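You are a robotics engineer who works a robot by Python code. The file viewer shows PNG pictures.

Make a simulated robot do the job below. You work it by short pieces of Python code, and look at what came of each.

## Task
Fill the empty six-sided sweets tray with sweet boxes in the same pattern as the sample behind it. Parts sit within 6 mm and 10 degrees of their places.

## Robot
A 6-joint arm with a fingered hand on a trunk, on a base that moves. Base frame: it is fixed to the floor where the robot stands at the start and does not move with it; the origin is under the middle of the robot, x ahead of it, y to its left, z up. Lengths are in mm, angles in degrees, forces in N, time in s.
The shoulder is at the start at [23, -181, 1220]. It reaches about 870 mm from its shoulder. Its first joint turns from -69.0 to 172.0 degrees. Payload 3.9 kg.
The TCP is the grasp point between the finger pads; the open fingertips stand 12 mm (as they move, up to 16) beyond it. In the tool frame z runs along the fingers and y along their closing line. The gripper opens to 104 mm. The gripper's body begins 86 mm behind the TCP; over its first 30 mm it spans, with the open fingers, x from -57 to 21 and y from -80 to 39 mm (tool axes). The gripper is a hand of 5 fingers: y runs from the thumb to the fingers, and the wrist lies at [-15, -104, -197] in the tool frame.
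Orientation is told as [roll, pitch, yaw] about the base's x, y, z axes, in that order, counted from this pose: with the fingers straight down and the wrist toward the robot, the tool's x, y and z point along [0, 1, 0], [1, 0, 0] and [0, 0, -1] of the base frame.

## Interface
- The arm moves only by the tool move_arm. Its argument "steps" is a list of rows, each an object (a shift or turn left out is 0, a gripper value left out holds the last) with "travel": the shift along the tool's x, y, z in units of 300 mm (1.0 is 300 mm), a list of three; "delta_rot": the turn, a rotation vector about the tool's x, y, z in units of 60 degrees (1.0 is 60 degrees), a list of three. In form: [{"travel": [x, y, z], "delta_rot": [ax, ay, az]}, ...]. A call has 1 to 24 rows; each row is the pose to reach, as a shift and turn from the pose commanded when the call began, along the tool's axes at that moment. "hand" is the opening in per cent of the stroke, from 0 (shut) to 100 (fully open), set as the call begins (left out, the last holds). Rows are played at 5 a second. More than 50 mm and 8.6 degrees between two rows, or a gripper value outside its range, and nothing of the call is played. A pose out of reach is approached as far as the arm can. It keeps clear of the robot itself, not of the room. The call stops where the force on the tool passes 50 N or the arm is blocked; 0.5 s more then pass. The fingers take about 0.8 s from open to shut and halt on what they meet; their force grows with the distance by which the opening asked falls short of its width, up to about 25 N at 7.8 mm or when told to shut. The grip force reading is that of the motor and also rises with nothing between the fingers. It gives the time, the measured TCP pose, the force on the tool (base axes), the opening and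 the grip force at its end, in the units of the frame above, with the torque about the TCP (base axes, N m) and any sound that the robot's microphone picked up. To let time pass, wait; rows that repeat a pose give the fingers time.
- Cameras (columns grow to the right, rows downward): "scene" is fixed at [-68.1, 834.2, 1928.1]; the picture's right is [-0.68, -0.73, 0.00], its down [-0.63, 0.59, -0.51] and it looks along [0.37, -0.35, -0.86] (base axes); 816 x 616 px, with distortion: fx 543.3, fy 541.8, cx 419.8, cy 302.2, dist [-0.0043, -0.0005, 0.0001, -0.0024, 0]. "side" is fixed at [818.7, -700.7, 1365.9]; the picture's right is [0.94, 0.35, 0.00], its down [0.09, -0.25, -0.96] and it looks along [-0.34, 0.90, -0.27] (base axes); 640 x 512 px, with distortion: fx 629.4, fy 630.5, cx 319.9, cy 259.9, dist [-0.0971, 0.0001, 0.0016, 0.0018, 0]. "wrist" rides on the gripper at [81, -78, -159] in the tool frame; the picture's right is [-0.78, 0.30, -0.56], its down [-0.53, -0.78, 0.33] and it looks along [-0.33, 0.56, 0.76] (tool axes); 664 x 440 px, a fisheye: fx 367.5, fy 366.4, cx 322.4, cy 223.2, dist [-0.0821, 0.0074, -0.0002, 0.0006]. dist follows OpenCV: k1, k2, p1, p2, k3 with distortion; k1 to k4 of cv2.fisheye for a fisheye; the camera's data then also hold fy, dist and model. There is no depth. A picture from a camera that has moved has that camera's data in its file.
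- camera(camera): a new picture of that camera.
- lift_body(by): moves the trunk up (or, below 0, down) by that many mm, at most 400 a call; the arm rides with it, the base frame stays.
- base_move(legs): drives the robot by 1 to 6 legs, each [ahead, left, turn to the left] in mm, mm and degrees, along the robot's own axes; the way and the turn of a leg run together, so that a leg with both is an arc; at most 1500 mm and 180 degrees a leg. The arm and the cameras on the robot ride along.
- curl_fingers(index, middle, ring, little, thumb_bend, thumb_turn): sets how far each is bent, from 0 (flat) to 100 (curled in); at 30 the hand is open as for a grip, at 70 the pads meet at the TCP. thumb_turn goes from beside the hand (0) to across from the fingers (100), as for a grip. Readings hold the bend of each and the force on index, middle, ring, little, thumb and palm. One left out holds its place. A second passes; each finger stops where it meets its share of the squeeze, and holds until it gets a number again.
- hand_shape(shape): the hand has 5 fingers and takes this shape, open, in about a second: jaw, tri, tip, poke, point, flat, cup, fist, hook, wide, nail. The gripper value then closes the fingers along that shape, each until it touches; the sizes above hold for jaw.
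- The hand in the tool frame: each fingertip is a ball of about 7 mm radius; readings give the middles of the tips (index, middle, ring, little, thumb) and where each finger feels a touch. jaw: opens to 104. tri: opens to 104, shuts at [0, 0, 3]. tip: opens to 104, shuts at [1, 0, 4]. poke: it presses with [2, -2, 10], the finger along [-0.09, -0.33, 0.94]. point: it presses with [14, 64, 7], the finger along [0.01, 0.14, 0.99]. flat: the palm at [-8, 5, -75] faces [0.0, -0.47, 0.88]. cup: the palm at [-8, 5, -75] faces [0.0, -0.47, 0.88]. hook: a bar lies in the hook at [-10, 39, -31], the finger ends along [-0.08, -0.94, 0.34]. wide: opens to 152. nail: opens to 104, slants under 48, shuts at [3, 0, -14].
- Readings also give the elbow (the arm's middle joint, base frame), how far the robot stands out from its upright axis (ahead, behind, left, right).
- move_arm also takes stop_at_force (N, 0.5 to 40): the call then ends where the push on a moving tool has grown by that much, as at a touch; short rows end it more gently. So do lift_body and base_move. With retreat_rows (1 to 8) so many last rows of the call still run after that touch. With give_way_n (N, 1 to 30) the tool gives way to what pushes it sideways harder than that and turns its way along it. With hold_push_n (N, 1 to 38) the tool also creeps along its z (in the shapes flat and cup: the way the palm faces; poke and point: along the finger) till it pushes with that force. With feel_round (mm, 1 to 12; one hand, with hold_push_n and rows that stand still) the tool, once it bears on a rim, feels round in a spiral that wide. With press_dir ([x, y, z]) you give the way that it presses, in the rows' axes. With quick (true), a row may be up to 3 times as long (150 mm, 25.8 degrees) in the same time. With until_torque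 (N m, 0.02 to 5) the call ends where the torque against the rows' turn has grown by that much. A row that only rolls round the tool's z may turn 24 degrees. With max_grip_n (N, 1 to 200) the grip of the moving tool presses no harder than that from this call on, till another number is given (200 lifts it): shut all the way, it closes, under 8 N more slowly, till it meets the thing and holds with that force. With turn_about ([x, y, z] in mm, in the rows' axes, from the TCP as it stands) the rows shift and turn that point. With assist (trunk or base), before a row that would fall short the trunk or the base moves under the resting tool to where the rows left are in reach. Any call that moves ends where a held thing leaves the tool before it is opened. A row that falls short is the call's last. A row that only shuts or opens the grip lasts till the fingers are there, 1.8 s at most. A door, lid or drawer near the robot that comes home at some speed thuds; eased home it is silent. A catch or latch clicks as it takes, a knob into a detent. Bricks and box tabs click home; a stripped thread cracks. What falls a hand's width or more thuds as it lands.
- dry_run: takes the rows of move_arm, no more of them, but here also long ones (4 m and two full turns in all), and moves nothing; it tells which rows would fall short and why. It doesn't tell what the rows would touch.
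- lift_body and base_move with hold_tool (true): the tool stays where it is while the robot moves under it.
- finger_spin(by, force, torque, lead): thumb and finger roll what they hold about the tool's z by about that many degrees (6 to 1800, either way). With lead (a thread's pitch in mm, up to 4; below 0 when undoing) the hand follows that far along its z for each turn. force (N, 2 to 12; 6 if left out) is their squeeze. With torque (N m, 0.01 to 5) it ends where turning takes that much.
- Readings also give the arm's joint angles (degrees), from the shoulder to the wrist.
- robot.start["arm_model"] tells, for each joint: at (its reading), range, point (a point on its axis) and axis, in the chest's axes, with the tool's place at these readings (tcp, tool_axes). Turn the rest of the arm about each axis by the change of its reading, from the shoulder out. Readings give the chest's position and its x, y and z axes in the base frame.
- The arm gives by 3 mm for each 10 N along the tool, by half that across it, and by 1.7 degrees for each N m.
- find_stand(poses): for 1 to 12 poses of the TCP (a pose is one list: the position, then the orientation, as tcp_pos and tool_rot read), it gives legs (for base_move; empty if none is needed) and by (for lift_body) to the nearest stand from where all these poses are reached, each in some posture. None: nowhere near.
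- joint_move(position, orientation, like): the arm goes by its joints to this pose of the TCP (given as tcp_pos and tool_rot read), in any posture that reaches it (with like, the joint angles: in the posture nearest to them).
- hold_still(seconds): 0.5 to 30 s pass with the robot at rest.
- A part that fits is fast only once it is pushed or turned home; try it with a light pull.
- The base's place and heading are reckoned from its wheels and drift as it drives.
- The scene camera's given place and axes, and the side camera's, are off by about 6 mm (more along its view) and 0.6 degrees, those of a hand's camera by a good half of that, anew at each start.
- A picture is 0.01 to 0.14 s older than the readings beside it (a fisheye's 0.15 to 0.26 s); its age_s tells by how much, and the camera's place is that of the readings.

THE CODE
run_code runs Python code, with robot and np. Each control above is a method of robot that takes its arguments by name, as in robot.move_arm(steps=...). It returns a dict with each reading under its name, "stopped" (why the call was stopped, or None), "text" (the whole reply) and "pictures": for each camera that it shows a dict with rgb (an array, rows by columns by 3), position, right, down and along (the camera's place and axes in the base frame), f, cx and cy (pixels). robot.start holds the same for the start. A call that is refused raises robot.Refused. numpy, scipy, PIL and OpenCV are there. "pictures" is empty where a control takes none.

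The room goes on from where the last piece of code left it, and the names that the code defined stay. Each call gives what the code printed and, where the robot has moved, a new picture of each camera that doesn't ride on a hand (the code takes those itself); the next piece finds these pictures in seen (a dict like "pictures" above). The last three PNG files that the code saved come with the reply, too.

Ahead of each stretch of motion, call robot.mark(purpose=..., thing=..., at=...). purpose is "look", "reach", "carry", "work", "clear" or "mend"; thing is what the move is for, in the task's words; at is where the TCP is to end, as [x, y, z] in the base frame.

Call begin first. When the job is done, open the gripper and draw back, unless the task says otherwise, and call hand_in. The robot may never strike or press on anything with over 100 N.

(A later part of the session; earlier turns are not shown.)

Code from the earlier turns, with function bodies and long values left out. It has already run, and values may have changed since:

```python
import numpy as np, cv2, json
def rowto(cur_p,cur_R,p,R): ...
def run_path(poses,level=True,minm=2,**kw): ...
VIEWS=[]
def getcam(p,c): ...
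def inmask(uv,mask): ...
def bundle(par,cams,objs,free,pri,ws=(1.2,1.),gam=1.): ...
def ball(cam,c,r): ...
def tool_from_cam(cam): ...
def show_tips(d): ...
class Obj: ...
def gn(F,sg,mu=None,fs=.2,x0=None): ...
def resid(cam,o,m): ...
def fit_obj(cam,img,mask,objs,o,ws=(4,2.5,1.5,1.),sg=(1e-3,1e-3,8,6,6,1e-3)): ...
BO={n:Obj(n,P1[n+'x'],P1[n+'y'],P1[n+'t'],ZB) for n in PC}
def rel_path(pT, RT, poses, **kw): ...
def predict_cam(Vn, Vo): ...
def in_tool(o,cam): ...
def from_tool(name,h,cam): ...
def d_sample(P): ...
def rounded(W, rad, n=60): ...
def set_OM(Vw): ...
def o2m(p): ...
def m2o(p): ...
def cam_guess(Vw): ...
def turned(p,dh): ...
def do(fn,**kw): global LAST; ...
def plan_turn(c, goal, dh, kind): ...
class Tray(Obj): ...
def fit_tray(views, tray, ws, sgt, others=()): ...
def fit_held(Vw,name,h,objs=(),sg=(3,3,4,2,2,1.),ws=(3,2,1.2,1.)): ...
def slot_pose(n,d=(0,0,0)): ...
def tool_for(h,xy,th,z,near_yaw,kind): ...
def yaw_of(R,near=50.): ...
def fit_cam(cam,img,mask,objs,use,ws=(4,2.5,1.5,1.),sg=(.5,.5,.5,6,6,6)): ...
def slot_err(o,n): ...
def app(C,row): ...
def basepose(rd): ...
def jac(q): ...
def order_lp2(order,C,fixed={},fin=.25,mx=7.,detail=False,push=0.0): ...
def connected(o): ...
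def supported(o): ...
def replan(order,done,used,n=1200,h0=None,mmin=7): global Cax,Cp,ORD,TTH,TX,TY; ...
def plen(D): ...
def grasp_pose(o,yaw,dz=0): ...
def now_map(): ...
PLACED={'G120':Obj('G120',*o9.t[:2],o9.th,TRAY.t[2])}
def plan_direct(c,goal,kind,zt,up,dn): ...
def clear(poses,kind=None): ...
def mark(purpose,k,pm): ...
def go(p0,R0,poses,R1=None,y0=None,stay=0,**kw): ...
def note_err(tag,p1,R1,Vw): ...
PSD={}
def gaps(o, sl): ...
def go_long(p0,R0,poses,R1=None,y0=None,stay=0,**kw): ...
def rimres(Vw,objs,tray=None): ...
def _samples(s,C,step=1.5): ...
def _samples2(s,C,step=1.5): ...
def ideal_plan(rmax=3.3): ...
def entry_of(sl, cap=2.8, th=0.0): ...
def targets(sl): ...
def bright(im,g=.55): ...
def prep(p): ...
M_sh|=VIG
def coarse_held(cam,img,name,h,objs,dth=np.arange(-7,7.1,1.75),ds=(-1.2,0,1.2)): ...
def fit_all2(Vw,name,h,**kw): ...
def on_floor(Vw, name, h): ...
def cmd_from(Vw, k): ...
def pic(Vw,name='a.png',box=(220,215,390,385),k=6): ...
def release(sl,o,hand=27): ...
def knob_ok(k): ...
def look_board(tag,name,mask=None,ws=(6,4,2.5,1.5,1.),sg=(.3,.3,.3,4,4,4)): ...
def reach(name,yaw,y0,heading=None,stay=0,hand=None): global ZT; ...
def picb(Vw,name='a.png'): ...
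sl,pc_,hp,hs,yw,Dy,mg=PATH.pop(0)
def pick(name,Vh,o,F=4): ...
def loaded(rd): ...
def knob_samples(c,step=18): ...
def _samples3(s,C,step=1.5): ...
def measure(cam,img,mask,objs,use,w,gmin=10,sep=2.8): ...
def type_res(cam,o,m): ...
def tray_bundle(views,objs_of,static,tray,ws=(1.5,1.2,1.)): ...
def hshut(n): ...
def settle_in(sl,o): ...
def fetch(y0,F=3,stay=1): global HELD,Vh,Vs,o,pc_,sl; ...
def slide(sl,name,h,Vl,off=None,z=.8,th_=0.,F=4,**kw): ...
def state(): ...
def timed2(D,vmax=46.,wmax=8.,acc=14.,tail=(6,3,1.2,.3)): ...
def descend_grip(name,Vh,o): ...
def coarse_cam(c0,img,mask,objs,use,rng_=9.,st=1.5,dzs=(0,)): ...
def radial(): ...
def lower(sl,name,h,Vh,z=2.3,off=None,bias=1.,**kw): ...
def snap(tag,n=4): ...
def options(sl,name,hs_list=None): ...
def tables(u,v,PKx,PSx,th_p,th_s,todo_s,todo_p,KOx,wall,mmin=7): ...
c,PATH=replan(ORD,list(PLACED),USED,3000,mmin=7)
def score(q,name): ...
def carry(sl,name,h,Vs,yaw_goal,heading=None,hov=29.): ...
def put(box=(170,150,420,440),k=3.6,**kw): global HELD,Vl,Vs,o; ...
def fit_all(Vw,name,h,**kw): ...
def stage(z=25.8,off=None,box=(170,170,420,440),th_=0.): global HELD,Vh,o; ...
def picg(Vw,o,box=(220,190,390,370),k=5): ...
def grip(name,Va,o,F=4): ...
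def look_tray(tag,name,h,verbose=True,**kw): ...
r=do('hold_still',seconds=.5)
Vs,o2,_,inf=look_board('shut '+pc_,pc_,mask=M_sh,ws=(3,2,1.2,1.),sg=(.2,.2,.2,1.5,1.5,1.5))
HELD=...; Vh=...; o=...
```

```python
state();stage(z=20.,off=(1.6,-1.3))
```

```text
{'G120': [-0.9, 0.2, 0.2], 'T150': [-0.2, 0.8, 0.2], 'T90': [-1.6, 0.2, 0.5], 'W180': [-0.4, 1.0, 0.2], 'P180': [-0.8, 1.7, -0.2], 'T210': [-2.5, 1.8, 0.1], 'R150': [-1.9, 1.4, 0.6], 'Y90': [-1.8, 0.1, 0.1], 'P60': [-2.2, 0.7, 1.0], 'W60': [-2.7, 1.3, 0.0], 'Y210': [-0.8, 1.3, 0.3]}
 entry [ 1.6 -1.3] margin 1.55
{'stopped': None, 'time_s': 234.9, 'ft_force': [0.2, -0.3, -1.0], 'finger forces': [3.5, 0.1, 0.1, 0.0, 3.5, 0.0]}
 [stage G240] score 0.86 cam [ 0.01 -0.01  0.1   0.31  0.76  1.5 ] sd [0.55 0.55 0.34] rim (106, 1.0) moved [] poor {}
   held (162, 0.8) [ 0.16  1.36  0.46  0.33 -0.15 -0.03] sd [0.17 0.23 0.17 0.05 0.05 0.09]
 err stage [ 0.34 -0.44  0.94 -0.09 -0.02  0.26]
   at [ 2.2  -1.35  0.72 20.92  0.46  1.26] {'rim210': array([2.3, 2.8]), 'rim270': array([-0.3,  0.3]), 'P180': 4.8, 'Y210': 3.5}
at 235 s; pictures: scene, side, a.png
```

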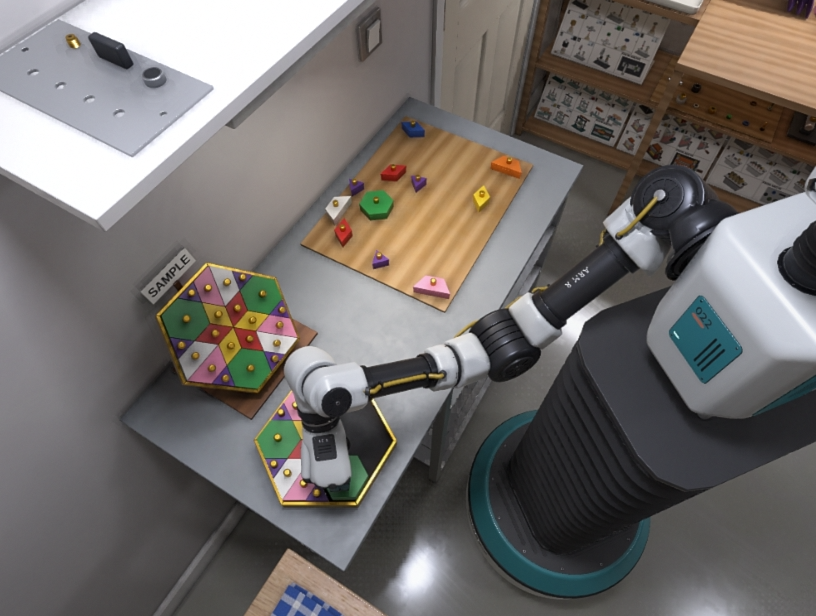

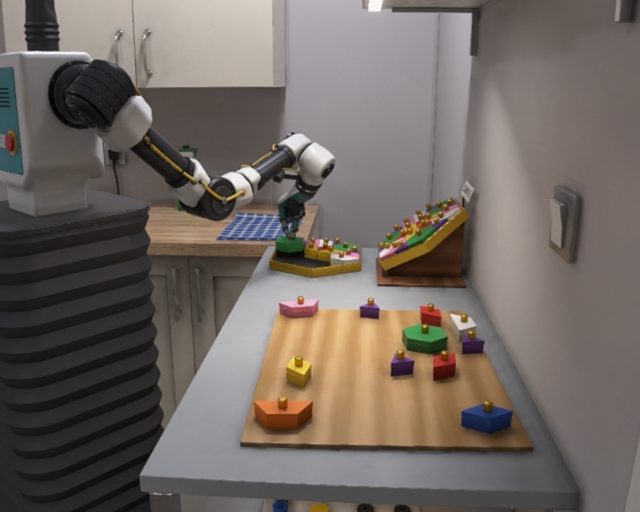

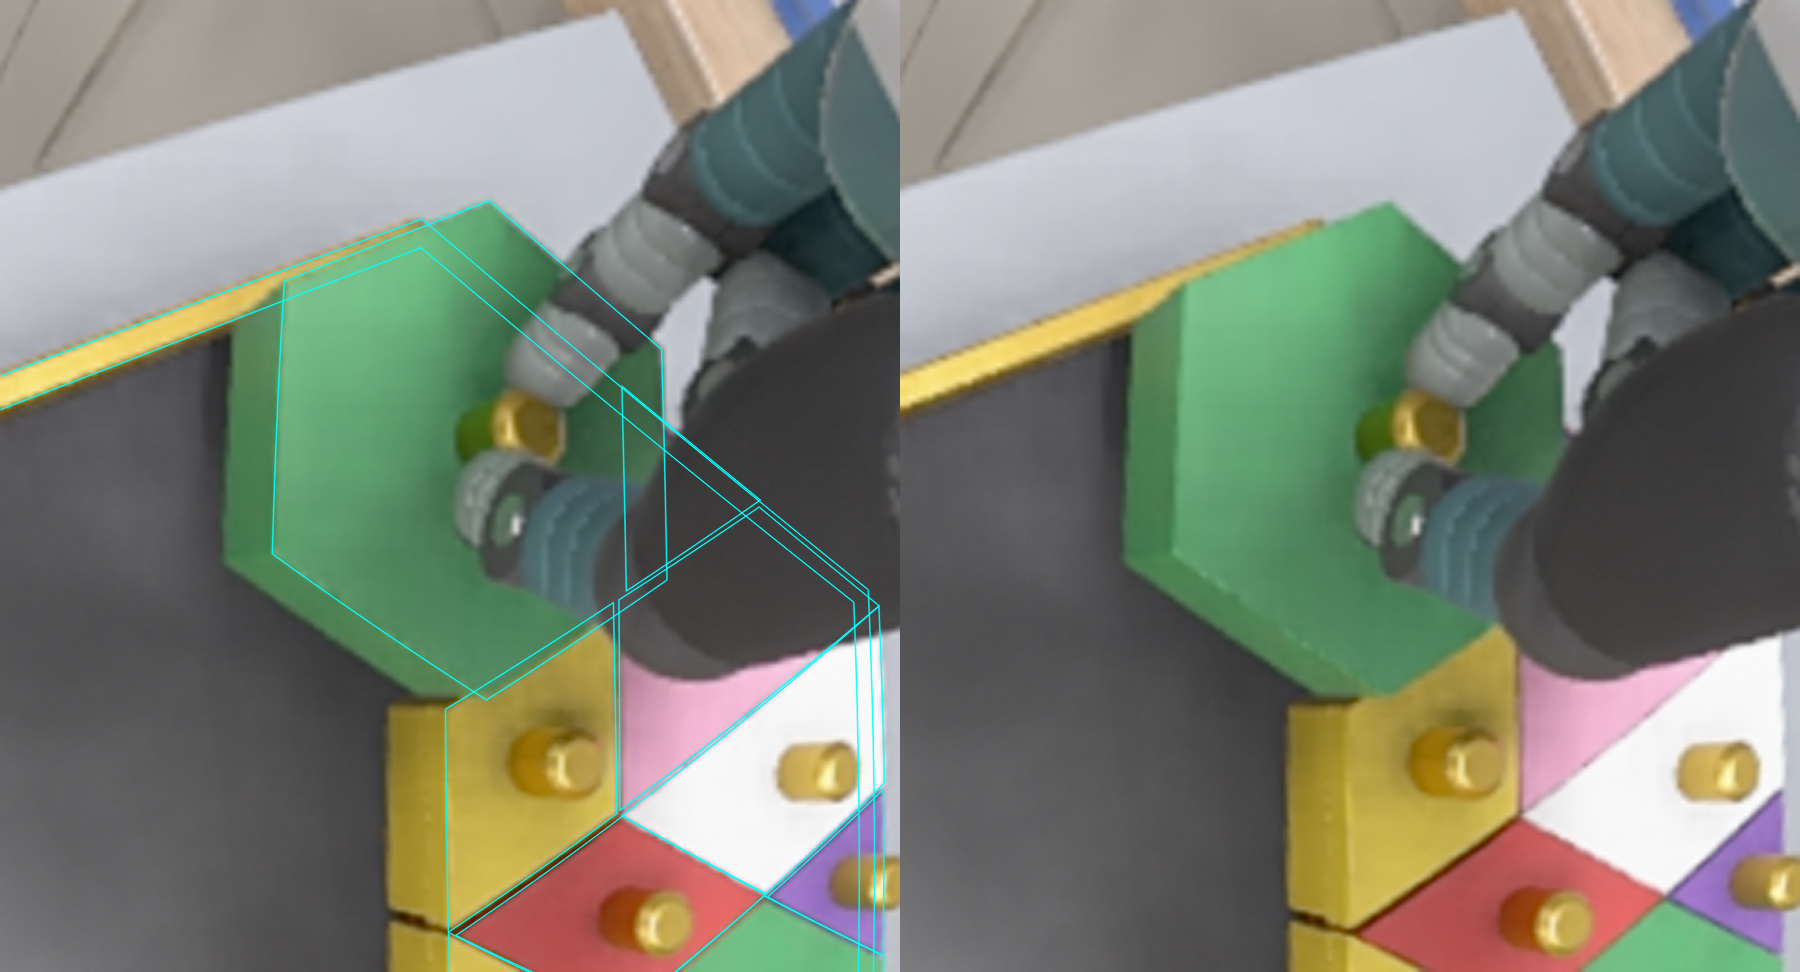

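```python
Vl,o,HELD=lower(sl,pc_,HELD,Vh,off=(1.0,1.4),bias=.3);Vs=Vl
if Vl['ok'] and (not Vl['stopped'] or slot_err(o,sl)[3]<3): Vs,o,HELD=slide(sl,pc_,HELD,Vl,off=(-2.4,2.4))
pic(Vs,box=(170,150,420,440),k=3.6);state()
```

```text
entry [1.  1.4] margin 1.62
{'stopped': None, 'time_s': 236.7, 'ft_force': [1.3, -0.2, 0.1], 'finger forces': [3.4, 0.0, 0.0, 0.1, 3.5, 0.0]}
 [low G240] score 0.91 cam [ 0.12  0.04  0.03  0.77 -1.66 -0.04] sd [0.48 0.45 0.27] rim (119, 0.97) moved [('Y210', [-0.9, 0.2, 0.1])] poor {}
   held (144, 0.88) [ 0.06 -0.01 -0.   -0.04  0.07  0.05] sd [0.17 0.22 0.18 0.05 0.05 0.09]
 err low [-0.66  0.03 -0.96  0.17  0.31 -0.3 ]
   at [ 0.28  0.79 -0.31  1.38  0.3   0.22] {'rim210': array([1.7, 1.9]), 'rim270': array([1.8, 2. ]), 'P180': 2.5, 'T210': 3.9, 'Y210': 1.9}
{'stopped': None, 'time_s': 238.4, 'ft_force': [-0.9, 0.2, -0.2], 'finger forces': [3.7, 0.1, 0.0, 0.0, 3.4, 0.0]}
 [home G240] score 0.92 cam [ 0.05 -0.1  -0.06  0.38  1.04  0.08] sd [0.51 0.46 0.3 ] rim (132, 0.98) moved [] poor {}
   held (169, 0.89) [-1.07  0.29 -0.26 -0.11 -0.34  0.02] sd [0.18 0.21 0.17 0.04 0.05 0.09]
 err slide [ 0.46  0.27 -0.31 -0.03  0.06  0.09]
   at [-1.83  2.43 -0.17  0.52 -0.95  0.66] want [-2.4  2.4] {'rim210': array([0.5, 0.7]), 'rim270': array([3.6, 3.7]), 'P180': -0.1, 'T210': 1.1, 'Y210': 0.3}
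{'G120': [-0.9, 0.2, 0.2], 'T150': [0.2, 1.2, 0.1], 'T90': [-1.6, 0.2, 0.5], 'W180': [-0.3, 1.3, 0.2], 'P180': [-0.6, 1.6, -0.5], 'T210': [-2.5, 1.8, 0.1], 'R150': [-1.6, 1.6, 0.6], 'Y90': [-1.8, 0.2, 0.3], 'P60': [-2.2, 0.7, 1.0], 'W60': [-2.7, 1.3, 0.0], 'Y210': [-0.8, 1.8, -0.8]}
at 238 s; pictures: scene, side, a.png
```

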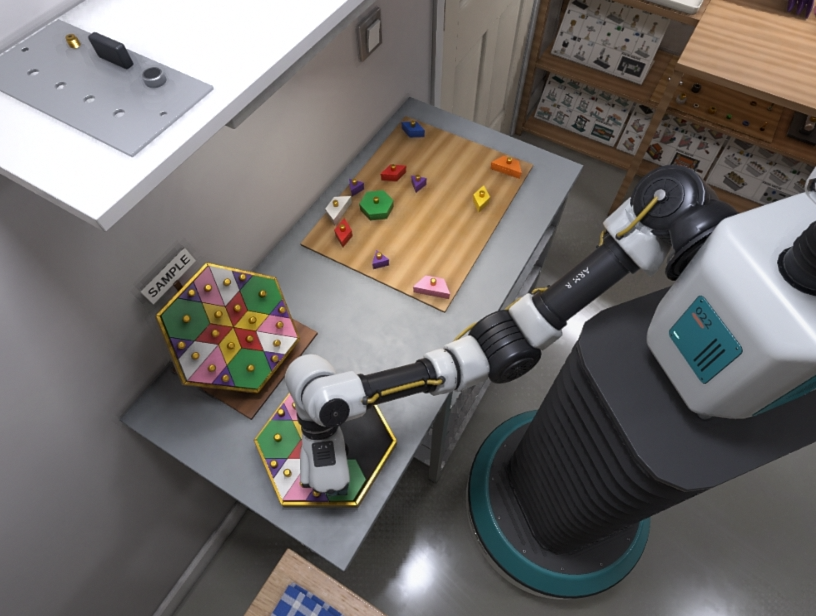

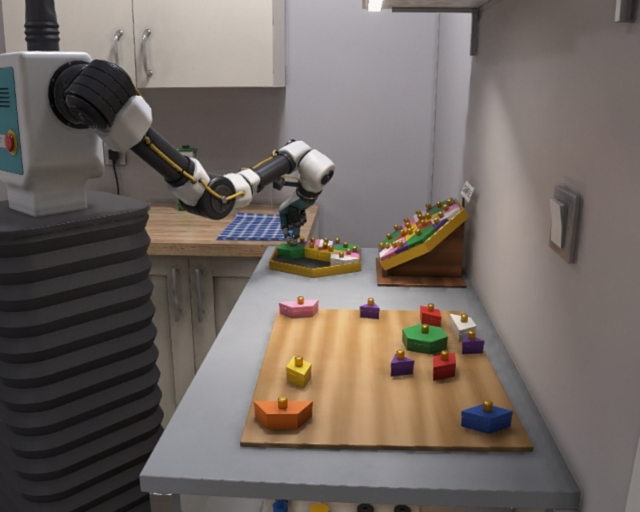

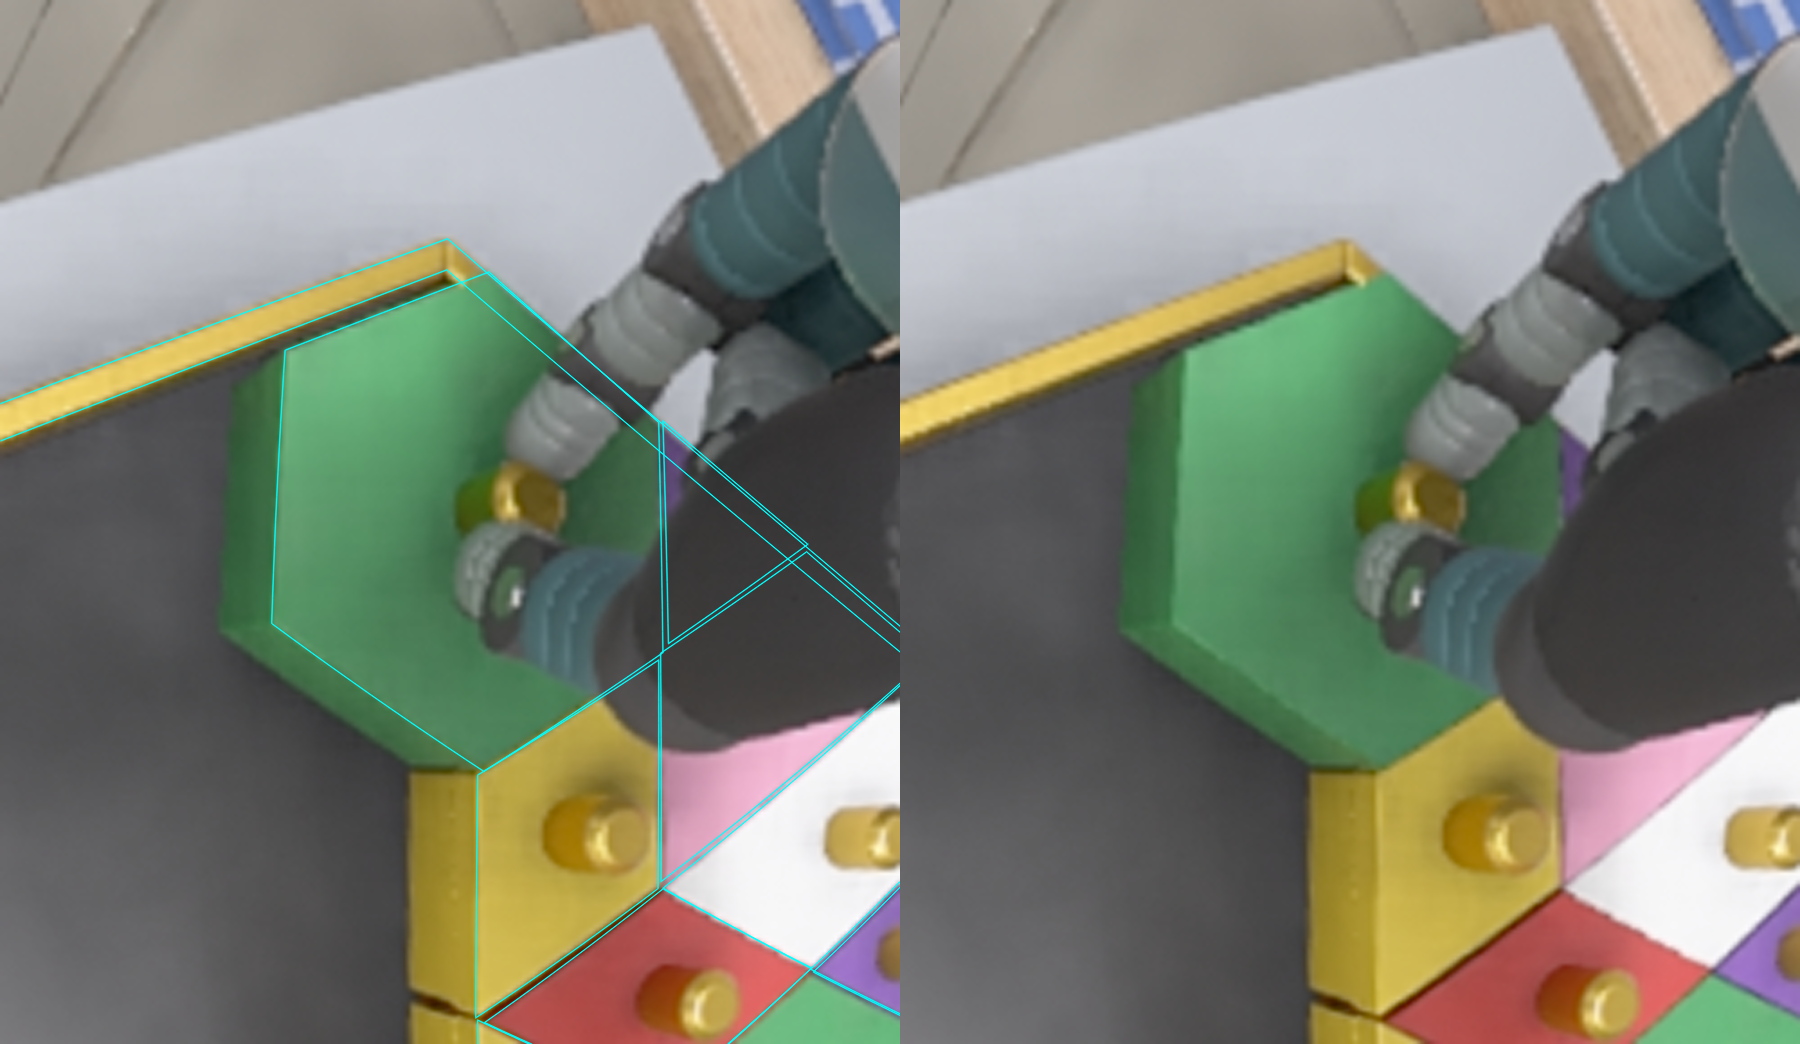

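```python
def grip(name,Va,o,F=4):
    pT,RT=tool_from_cam(Va['cam']);g=grasp_pose(o,yaw_of(RT));d=RT.T@(g[:3]-pT)
    fix=abs(d[0])>1.3 or abs(d[1])>2.2 or d[2]>1.5 or d[2]<-.9;print(' rest (tool axes)',d.round(2),'fix' if fix else '')
    row=rowto(pT,RT,pT+.7*(g[:3]-pT),RT) if fix else {'travel':[0,0,0],'delta_rot':[0,0,0]}
    r=do('move_arm',steps=[row]*(4 if fix else 1),hand=0,max_grip_n=F);print(r['stopped'],r['time_s'],r['gripper_width'],r['finger forces'],r.get('touch'),r['ft_force']);BO[name]=o
    Vs,o2,_,inf=look_board('shut '+name,name,mask=M_sh,ws=(3,2,1.2,1.),sg=(.2,.2,.2,1.5,1.5,1.5))
    if inf['inl']<.7:
        o3,i3=fit_obj(Vs['cam'],prep(Vs['pic']),M_sh,list(BO.values()),o2,ws=(4,3,2,1.2,1.),sg=(3,3,5,2,2,1.));print('  with tilt',i3['inl'],i3['d'])
        if i3['inl']>inf['inl']+.1: o2,inf=o3,i3;Vs['box']=o2
    h=in_tool(o2,Vs['cam']);note_err('shut',*app((pT,RT),row),Vs);print(' in tool',h[0].round(2),'by reading',round(r['tcp_pos'][2]-918.3,1))
    Vs['ok']=inf['inl']>.55 and min(r['finger forces'][0],r['finger forces'][4])>.5 and r['ft_force'][2]<2.5;return Vs,o2,h
settle_in(sl,o);print(PATH[0]);fetch(Vs['yaw'])
```

```text
('T270', 'T2', np.float64(44.0), np.float64(68.0), np.float64(0.0), np.float64(133.0), np.float64(9.0))
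== T270 T2 44.0 68.0 0.0 133.0
{'stopped': None, 'time_s': 247.1, 'robot x, y, heading': [-128.5, 276.2, 43.0], 'joint angles': [16.3, 41.8, 0.0, 82.9, 17.4, -71.5, 39.6]}
 [hover T2] cam [ 0.19  0.02  0.27 -2.98 -4.21 -0.5 ] [0.22 0.21 0.13] 0.9 5 box 107 0.82 [-0.15  0.02 -0.12]
 err hover [ 1.58  3.72  1.36 -0.19  0.15  0.33]
{'stopped': None, 'time_s': 248.6, 'ft_force': [0.3, -0.2, -0.1]}
 [at T2] cam [ 0.23 -0.16  0.14  1.63 -0.14  1.71] [0.21 0.17 0.12] 0.89 5 box 99 0.88 [ 0.16 -0.16  0.16]
 err down [ 0.41 -0.8  -0.1  -0.28  0.04 -0.07]
 rest (tool axes) [ 0.96 -0.56  0.2 ] 
None 250.2 10.4 [3.2, 0.0, 0.1, 0.0, 3.4, 0.0] [[0.3, 6.1, 4.8], None, None, None, [1.4, -6.0, 3.0]] [-0.7, -0.6, 0.4]
 [shut T2] cam [ 0.19 -0.15  0.19 -1.13  0.09 -0.42] [0.21 0.17 0.12] 0.91 5 box 81 0.9 [-0.62  0.96  0.17]
 err shut [-0.52  0.36 -0.61 -0.01 -0.01 -0.01]
 in tool [ 1.14  0.04 37.98] by reading 38.0
 targets {'final': array([-3.2, -1. ]), 'entry': array([1.1, 2.7]), 'margin': np.float64(3.6)}
{'stopped': None, 'time_s': 257.7, 'finger forces': [3.1, 0.0, 0.0, 0.1, 3.2, 0.0], 'joint angles': [30.9, -4.9, 0.0, 90.7, 28.7, -101.8, -52.8]}
 [hover T270] score 0.82 cam [-0.01  0.05  0.03 -1.33 -0.51  0.1 ] sd [0.57 0.63 0.42] rim (108, 0.7) moved [('G120', [-0.2, 0.1, -1.3]), ('T150', [0.4, 0.2, 0.6])] poor {'G240': (28, 0.46)}
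   held (57, 0.89) [-0.67 -2.82 -3.3  -0.5   0.56 -0.01] sd [0.94 1.09 0.35 0.07 0.18 0.2 ]
 err hover [-2.26 -0.47 -1.29 -0.01 -0.14 -0.25]
   at [ 0.88  1.18 -3.58 27.74 -1.58 -2.58] {'rim270': array([0.5, 3. ]), 'G240': 3.1}
at 258 s; pictures: scene, side, a.png
```

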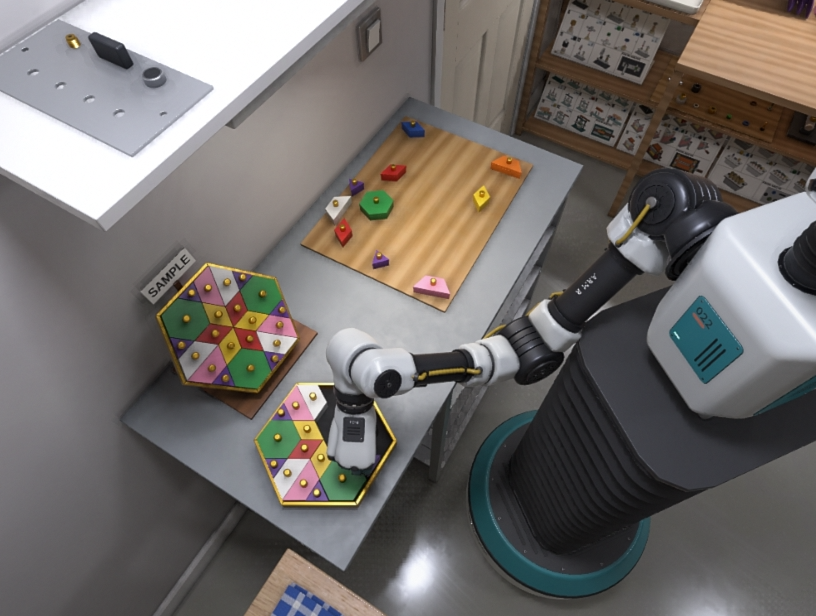

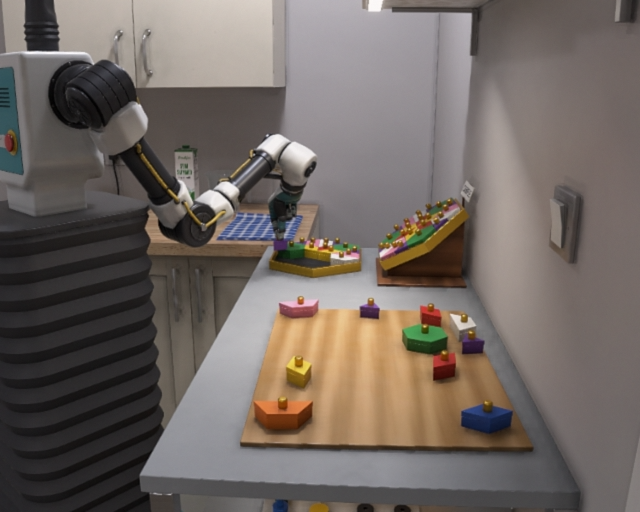

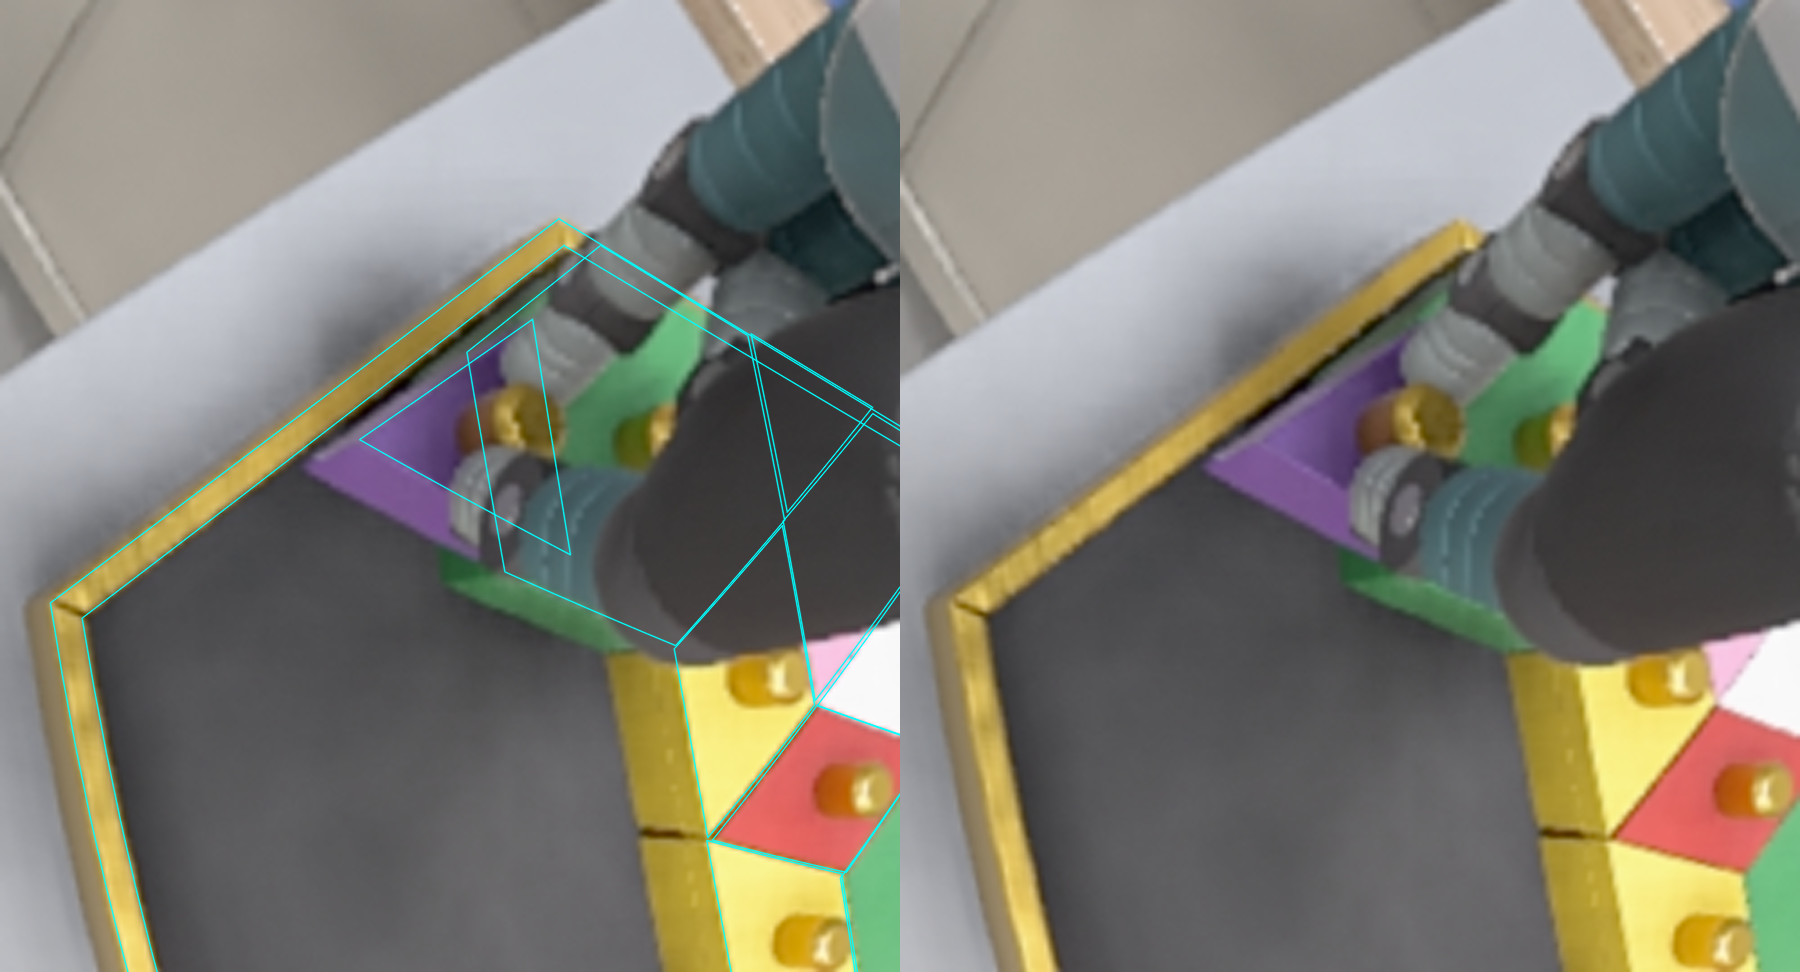

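```python
put()
```

```text
entry [1.1 2.7] margin 3.63
{'stopped': None, 'time_s': 259.9, 'ft_force': [-0.6, 0.4, -1.1], 'finger forces': [3.1, 0.0, 0.0, 0.0, 3.1, 0.1]}
  multi-start (0.7803448275862068, (0, 0))
 [low T270] score 0.78 cam [-0.1   0.09  0.01 -0.63 -1.53  1.22] sd [0.51 0.53 0.4 ] rim (109, 0.64) moved [('G120', [0.0, 0.1, 0.3])] poor {'#': (109, 0.64)}
   held (36, 0.92) [ 1.13  1.28  0.32  0.34 -0.48 -0.  ] sd [1.08 1.05 0.71 0.15 0.16 0.1 ]
 err low [-1.35 -0.73 -0.08 -0.15  0.53 -0.  ]
   at [0.61 1.31 0.32 2.25 1.46 1.45] {'rim270': array([2.6, 2.8]), 'G240': 3.9}
{'stopped': None, 'time_s': 261.3, 'ft_force': [-0.5, 0.7, -0.8], 'finger forces': [3.1, 0.1, 0.0, 0.1, 3.0, 0.0]}
 [home T270] score 0.86 cam [-0.01 -0.1  -0.04  1.5   1.16 -0.96] sd [0.48 0.51 0.43] rim (103, 0.76) moved [] poor {}
   held (36, 0.92) [-0.02  0.18  0.13  0.03 -0.01  0.  ] sd [1.73 1.7  0.94 0.16 0.18 0.1 ]
 err slide [ 1.35 -0.16  0.23 -0.01 -0.49  0.36]
   at [-2.49  0.54  0.49  1.02 -0.12 -0.29] want [-3.2 -1. ] {'rim270': array([1.4, 1.7]), 'G240': 1.5}
{'G120': [0.0, 0.4, -0.2], 'T150': [-0.3, 1.6, 0.4], 'T90': [-1.6, 0.2, 0.5], 'W180': [-0.3, 1.3, 0.2], 'P180': [-0.6, 1.6, -0.5], 'T210': [-2.5, 1.8, 0.1], 'R150': [-1.6, 1.6, 0.6], 'Y90': [-1.8, -0.2, 0.0], 'P60': [-2.2, 0.7, 1.0], 'W60': [-2.7, 1.3, 0.0], 'Y210': [-0.9, 1.8, 0.2], 'G240': [-2.0, 2.6, -0.2]}
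at 261 s; pictures: scene, side, a.png
```

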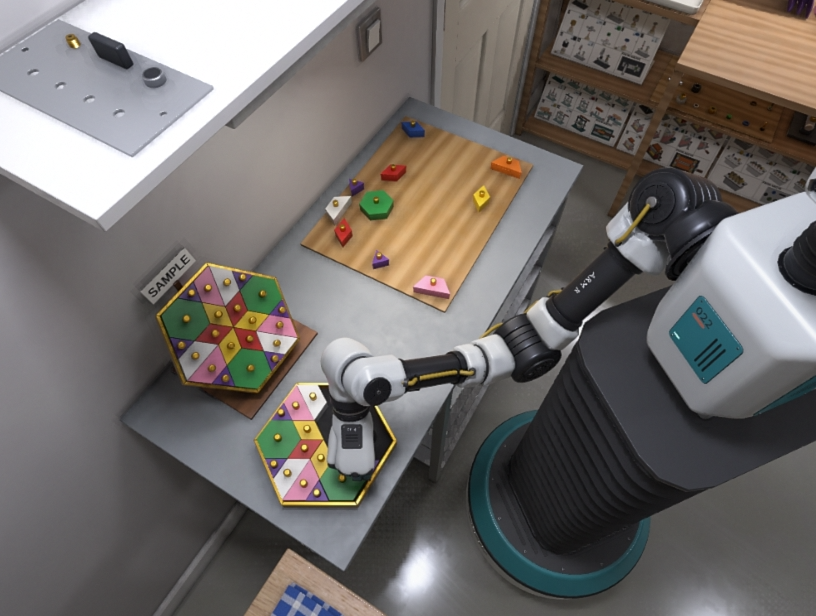

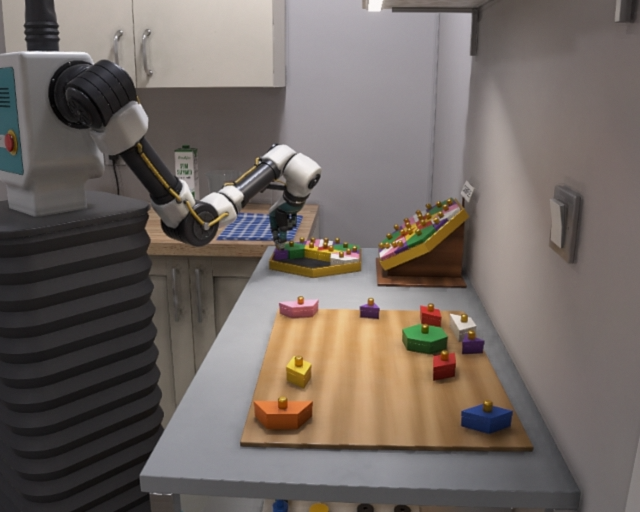

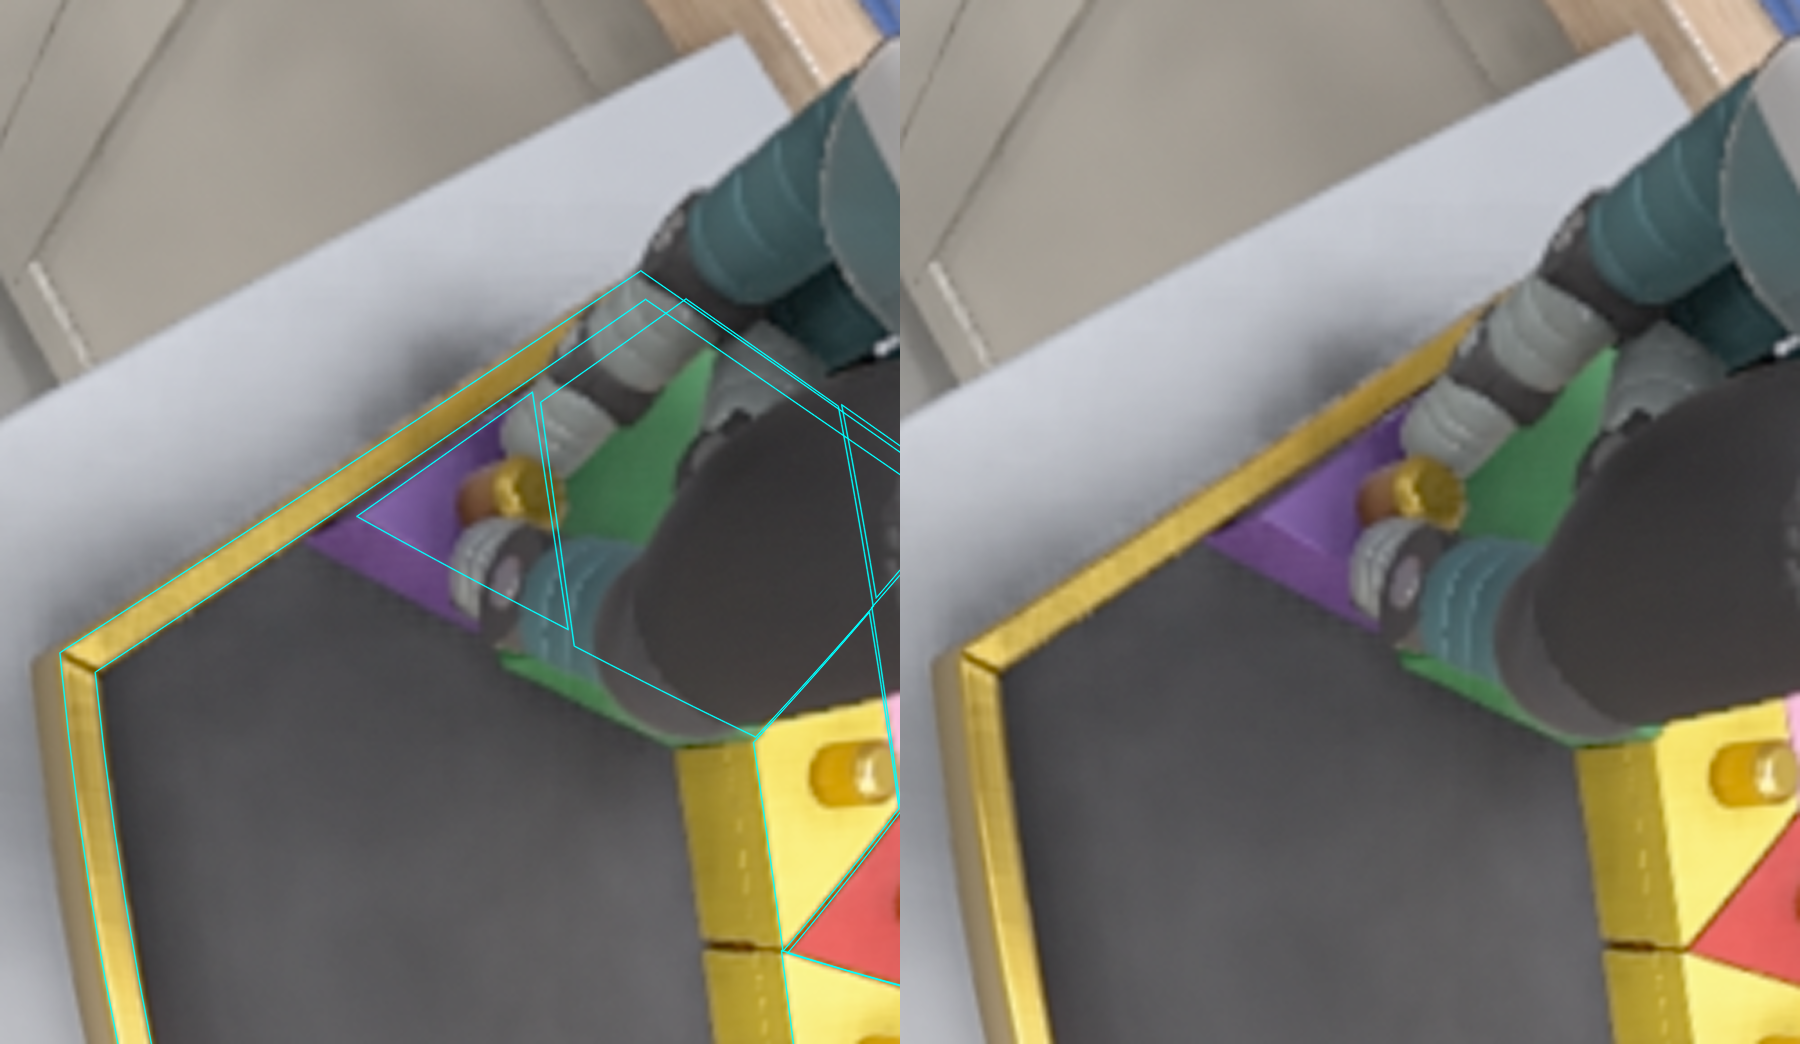

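```python
settle_in(sl,o);print(PATH[0]);fetch(Vs['yaw'])
```

```text
('R270', 'R3', np.float64(68.0), np.float64(68.0), np.float64(80.0), np.float64(60.0), np.float64(10.0))
== R270 R3 68.0 68.0 80.0 60.0
{'stopped': None, 'time_s': 267.0, 'robot x, y, heading': [-124.5, 281.3, 68.4], 'joint angles': [9.3, 65.3, 0.0, 67.4, 85.8, -58.9, -38.8]}
 [hover R3] cam [-0.5  -0.16  0.1   0.08  1.96  0.84] [0.28 0.26 0.13] 0.86 1 box 144 0.83 [-0.2  -0.13 -0.  ]
 err hover [ 0.87  1.32 -1.49  0.64 -0.04  0.43]
{'stopped': None, 'time_s': 268.1, 'ft_force': [-0.2, 0.3, -0.6]}
 [at R3] cam [-0.26 -0.36 -0.13 -0.97  0.05 -2.11] [0.24 0.22 0.11] 0.88 1 box 123 0.85 [-0.09 -0.03 -0.01]
 err down [-0.79 -0.26  1.58 -0.24  0.12 -0.48]
 rest (tool axes) [-0.71  0.38  1.88] fix
None 269.4 5.7 [3.7, 0.0, 0.0, 0.0, 3.6, 0.0] [[0.6, 6.4, 3.6], None, None, None, [0.3, -6.6, 4.8]] [-1.2, -0.9, 0.0]
 [shut R3] cam [-0.07 -0.28  0.09 -2.75  0.06  0.76] [0.25 0.23 0.11] 0.77 2 box 107 0.74 [ 0.92  0.45 -0.03]
 err shut [ 0.31  0.7  -1.49 -0.28 -0.07  0.01]
 in tool [-0.25 -1.14 37.48] by reading 37.5
 targets {'final': array([-3. ,  1.3]), 'entry': array([1.9, 1.1]), 'margin': np.float64(3.6)}
{'stopped': None, 'time_s': 274.2, 'finger forces': [3.4, 0.0, 0.0, 0.0, 3.3, 0.0], 'joint angles': [39.3, 2.3, 0.0, 77.0, 37.1, -100.9, -60.4]}
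 [hover R270] score 0.89 cam [ 0.11 -0.37 -0.1  -1.36 -0.05 -1.28] sd [0.49 0.44 0.27] rim (137, 0.88) moved [('G120', [0.2, -0.1, 0.5]), ('T150', [-0.3, -0.1, -0.3]), ('G240', [0.3, 0.4, -0.6]), ('T270', [1.1, -0.4, 0.0])] poor {}
   held (108, 0.81) [-3.63 -3.71 -2.45 -0.48 -0.1   0.08] sd [0.23 0.36 0.24 0.1  0.11 0.19]
 err hover [-3.29 -1.54  0.22  0.28 -0.02 -0.04]
   at [ 4.11 -1.93 -2.38 29.39 -4.34 -2.5 ] {'G240': 1.4, 'T270': 4.1}
at 274 s; pictures: scene, side, a.png
```

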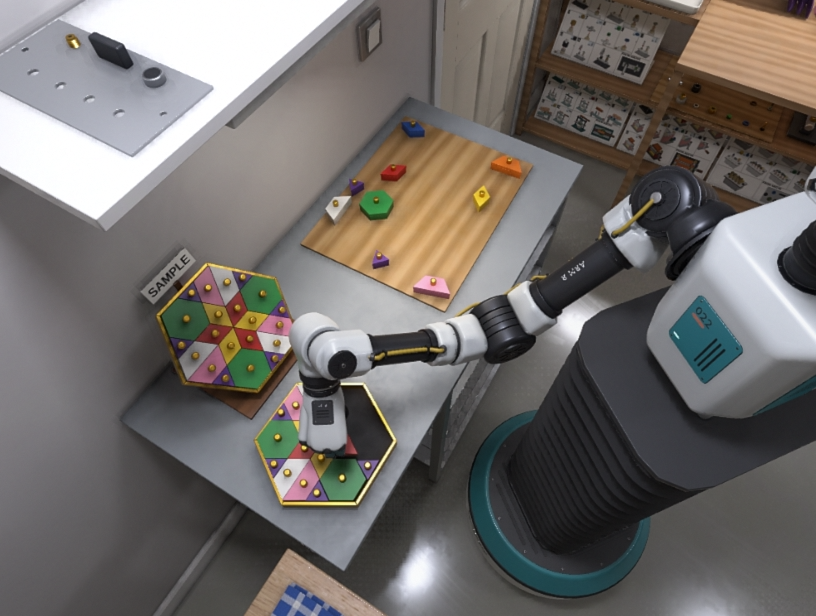

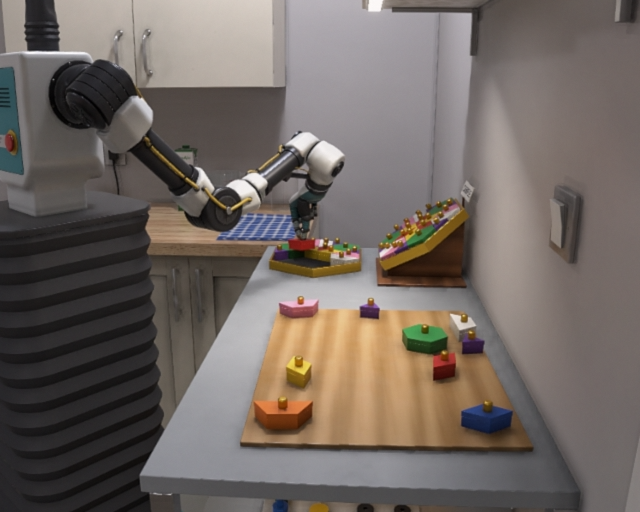

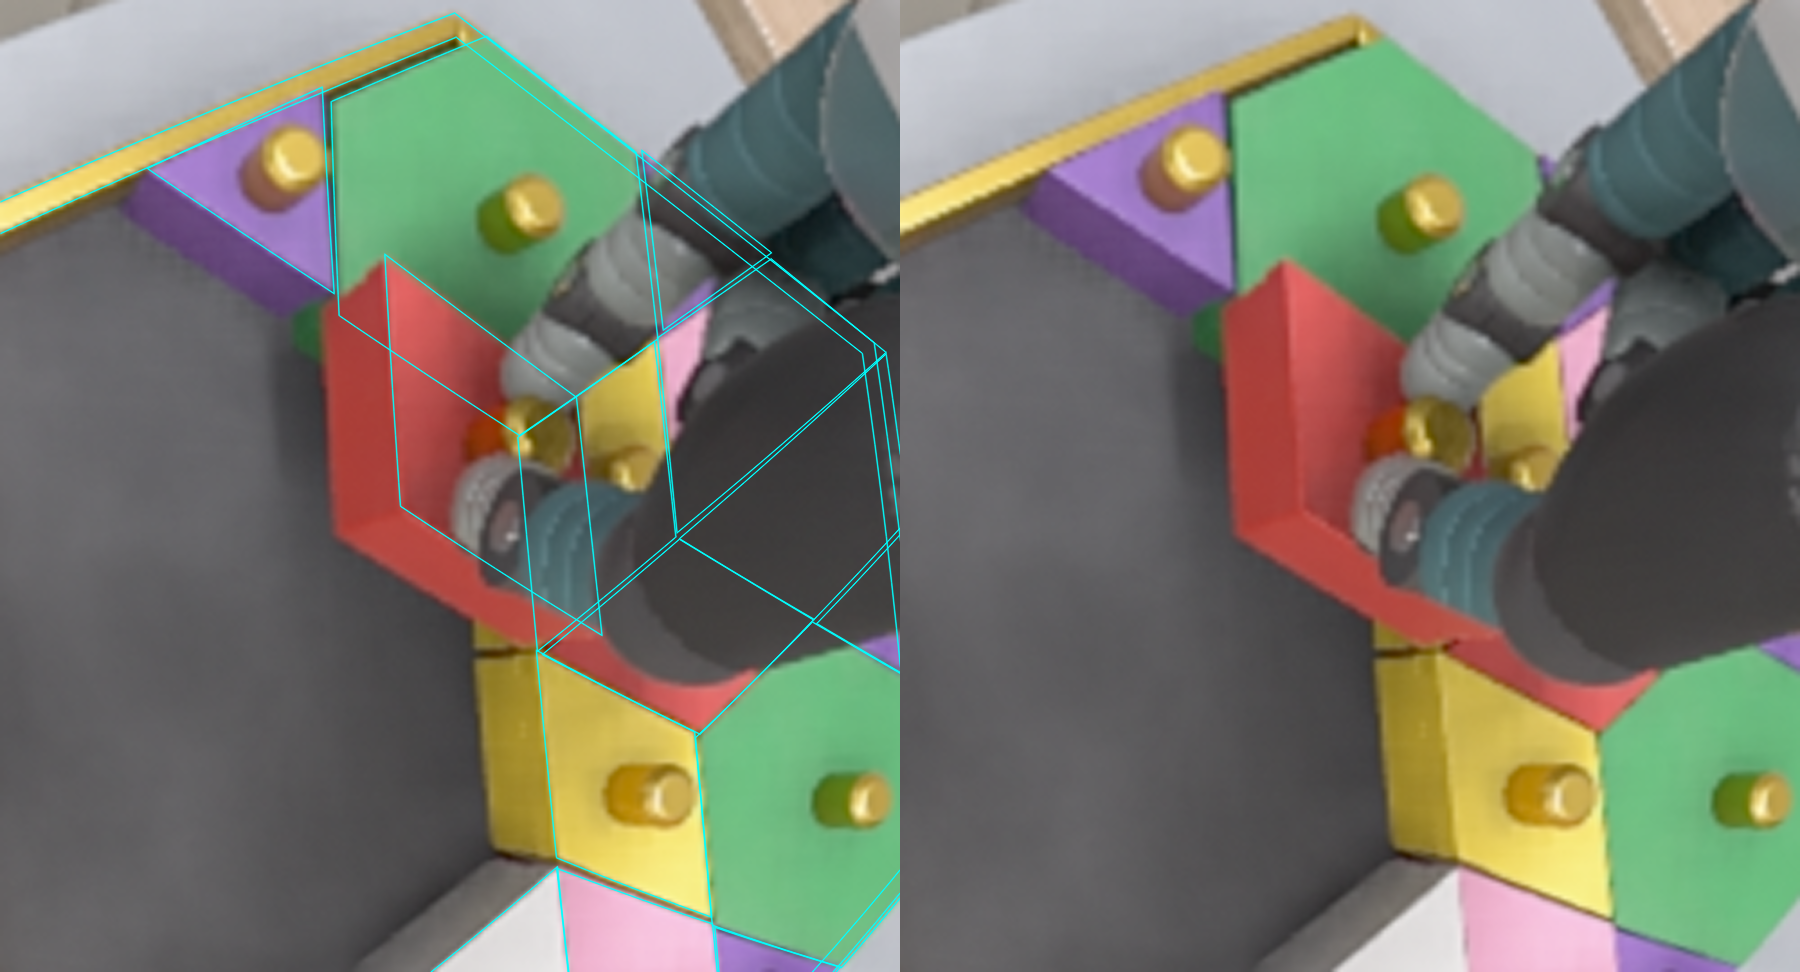

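```python
put()
```

```text
entry [2.2 1.8] margin 3.63
{'stopped': None, 'time_s': 276.5, 'ft_force': [0.0, -0.2, -0.3], 'finger forces': [3.4, 0.0, 0.1, 0.1, 3.4, 0.1]}
 [low R270] score 0.88 cam [ 0.04 -0.1   0.04 -0.06 -0.37  0.26] sd [0.37 0.33 0.19] rim (180, 0.85) moved [('Y210', [-0.0, 0.0, 0.4])] poor {}
   held (98, 0.83) [ 0.75  1.43  0.95  0.76 -0.14  0.01] sd [0.21 0.34 0.24 0.11 0.09 0.1 ]
 err low [ 0.28 -0.07  0.48  0.01  0.19 -0.3 ]
   at [1.5  2.86 0.66 2.81 1.19 1.34] {'R150': 3.5, 'Y90': 2.2, 'Y210': 2.9, 'G240': 3.9}
{'stopped': None, 'time_s': 277.7, 'ft_force': [-0.6, -1.0, 0.1], 'finger forces': [3.3, 0.1, 0.0, 0.1, 3.4, 0.0]}
 [home R270] score 0.89 cam [ 0.   -0.01  0.01  0.73 -0.69 -0.91] sd [0.39 0.35 0.25] rim (133, 0.87) moved [('T150', [0.0, -0.5, 0.2]), ('W60', [-0.3, -0.2, 0.3]), ('Y210', [-0.0, -0.3, 0.3])] poor {}
   held (91, 0.9) [-0.35 -2.06 -1.31 -0.76  0.24 -0.  ] sd [0.21 0.37 0.25 0.11 0.09 0.1 ]
 err slide [ 0.33 -0.95  0.12 -0.06 -0.04  0.11]
   at [-2.03  1.46 -1.18  0.94 -1.03 -1.88] want [-3.   1.3] {'R150': 2.5, 'Y90': 1.1, 'Y210': 0.7, 'G240': -1.3, 'T270': 2.2}
{'G120': [-0.5, 0.5, -0.0], 'T150': [-0.4, 1.0, 0.2], 'T90': [-1.6, 0.2, 0.5], 'W180': [-0.3, 1.3, 0.2], 'P180': [-0.6, 1.6, -0.5], 'T210': [-2.5, 1.8, 0.1], 'R150': [-1.6, 1.6, 0.6], 'Y90': [-2.0, 0.1, 0.0], 'P60': [-2.2, 0.7, 1.0], 'W60': [-3.2, 1.1, -0.2], 'Y210': [-1.7, 1.7, 0.1], 'G240': [-1.3, 2.9, 0.2], 'T270': [-2.8, 0.2, 1.9]}
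at 278 s; pictures: scene, side, a.png
```

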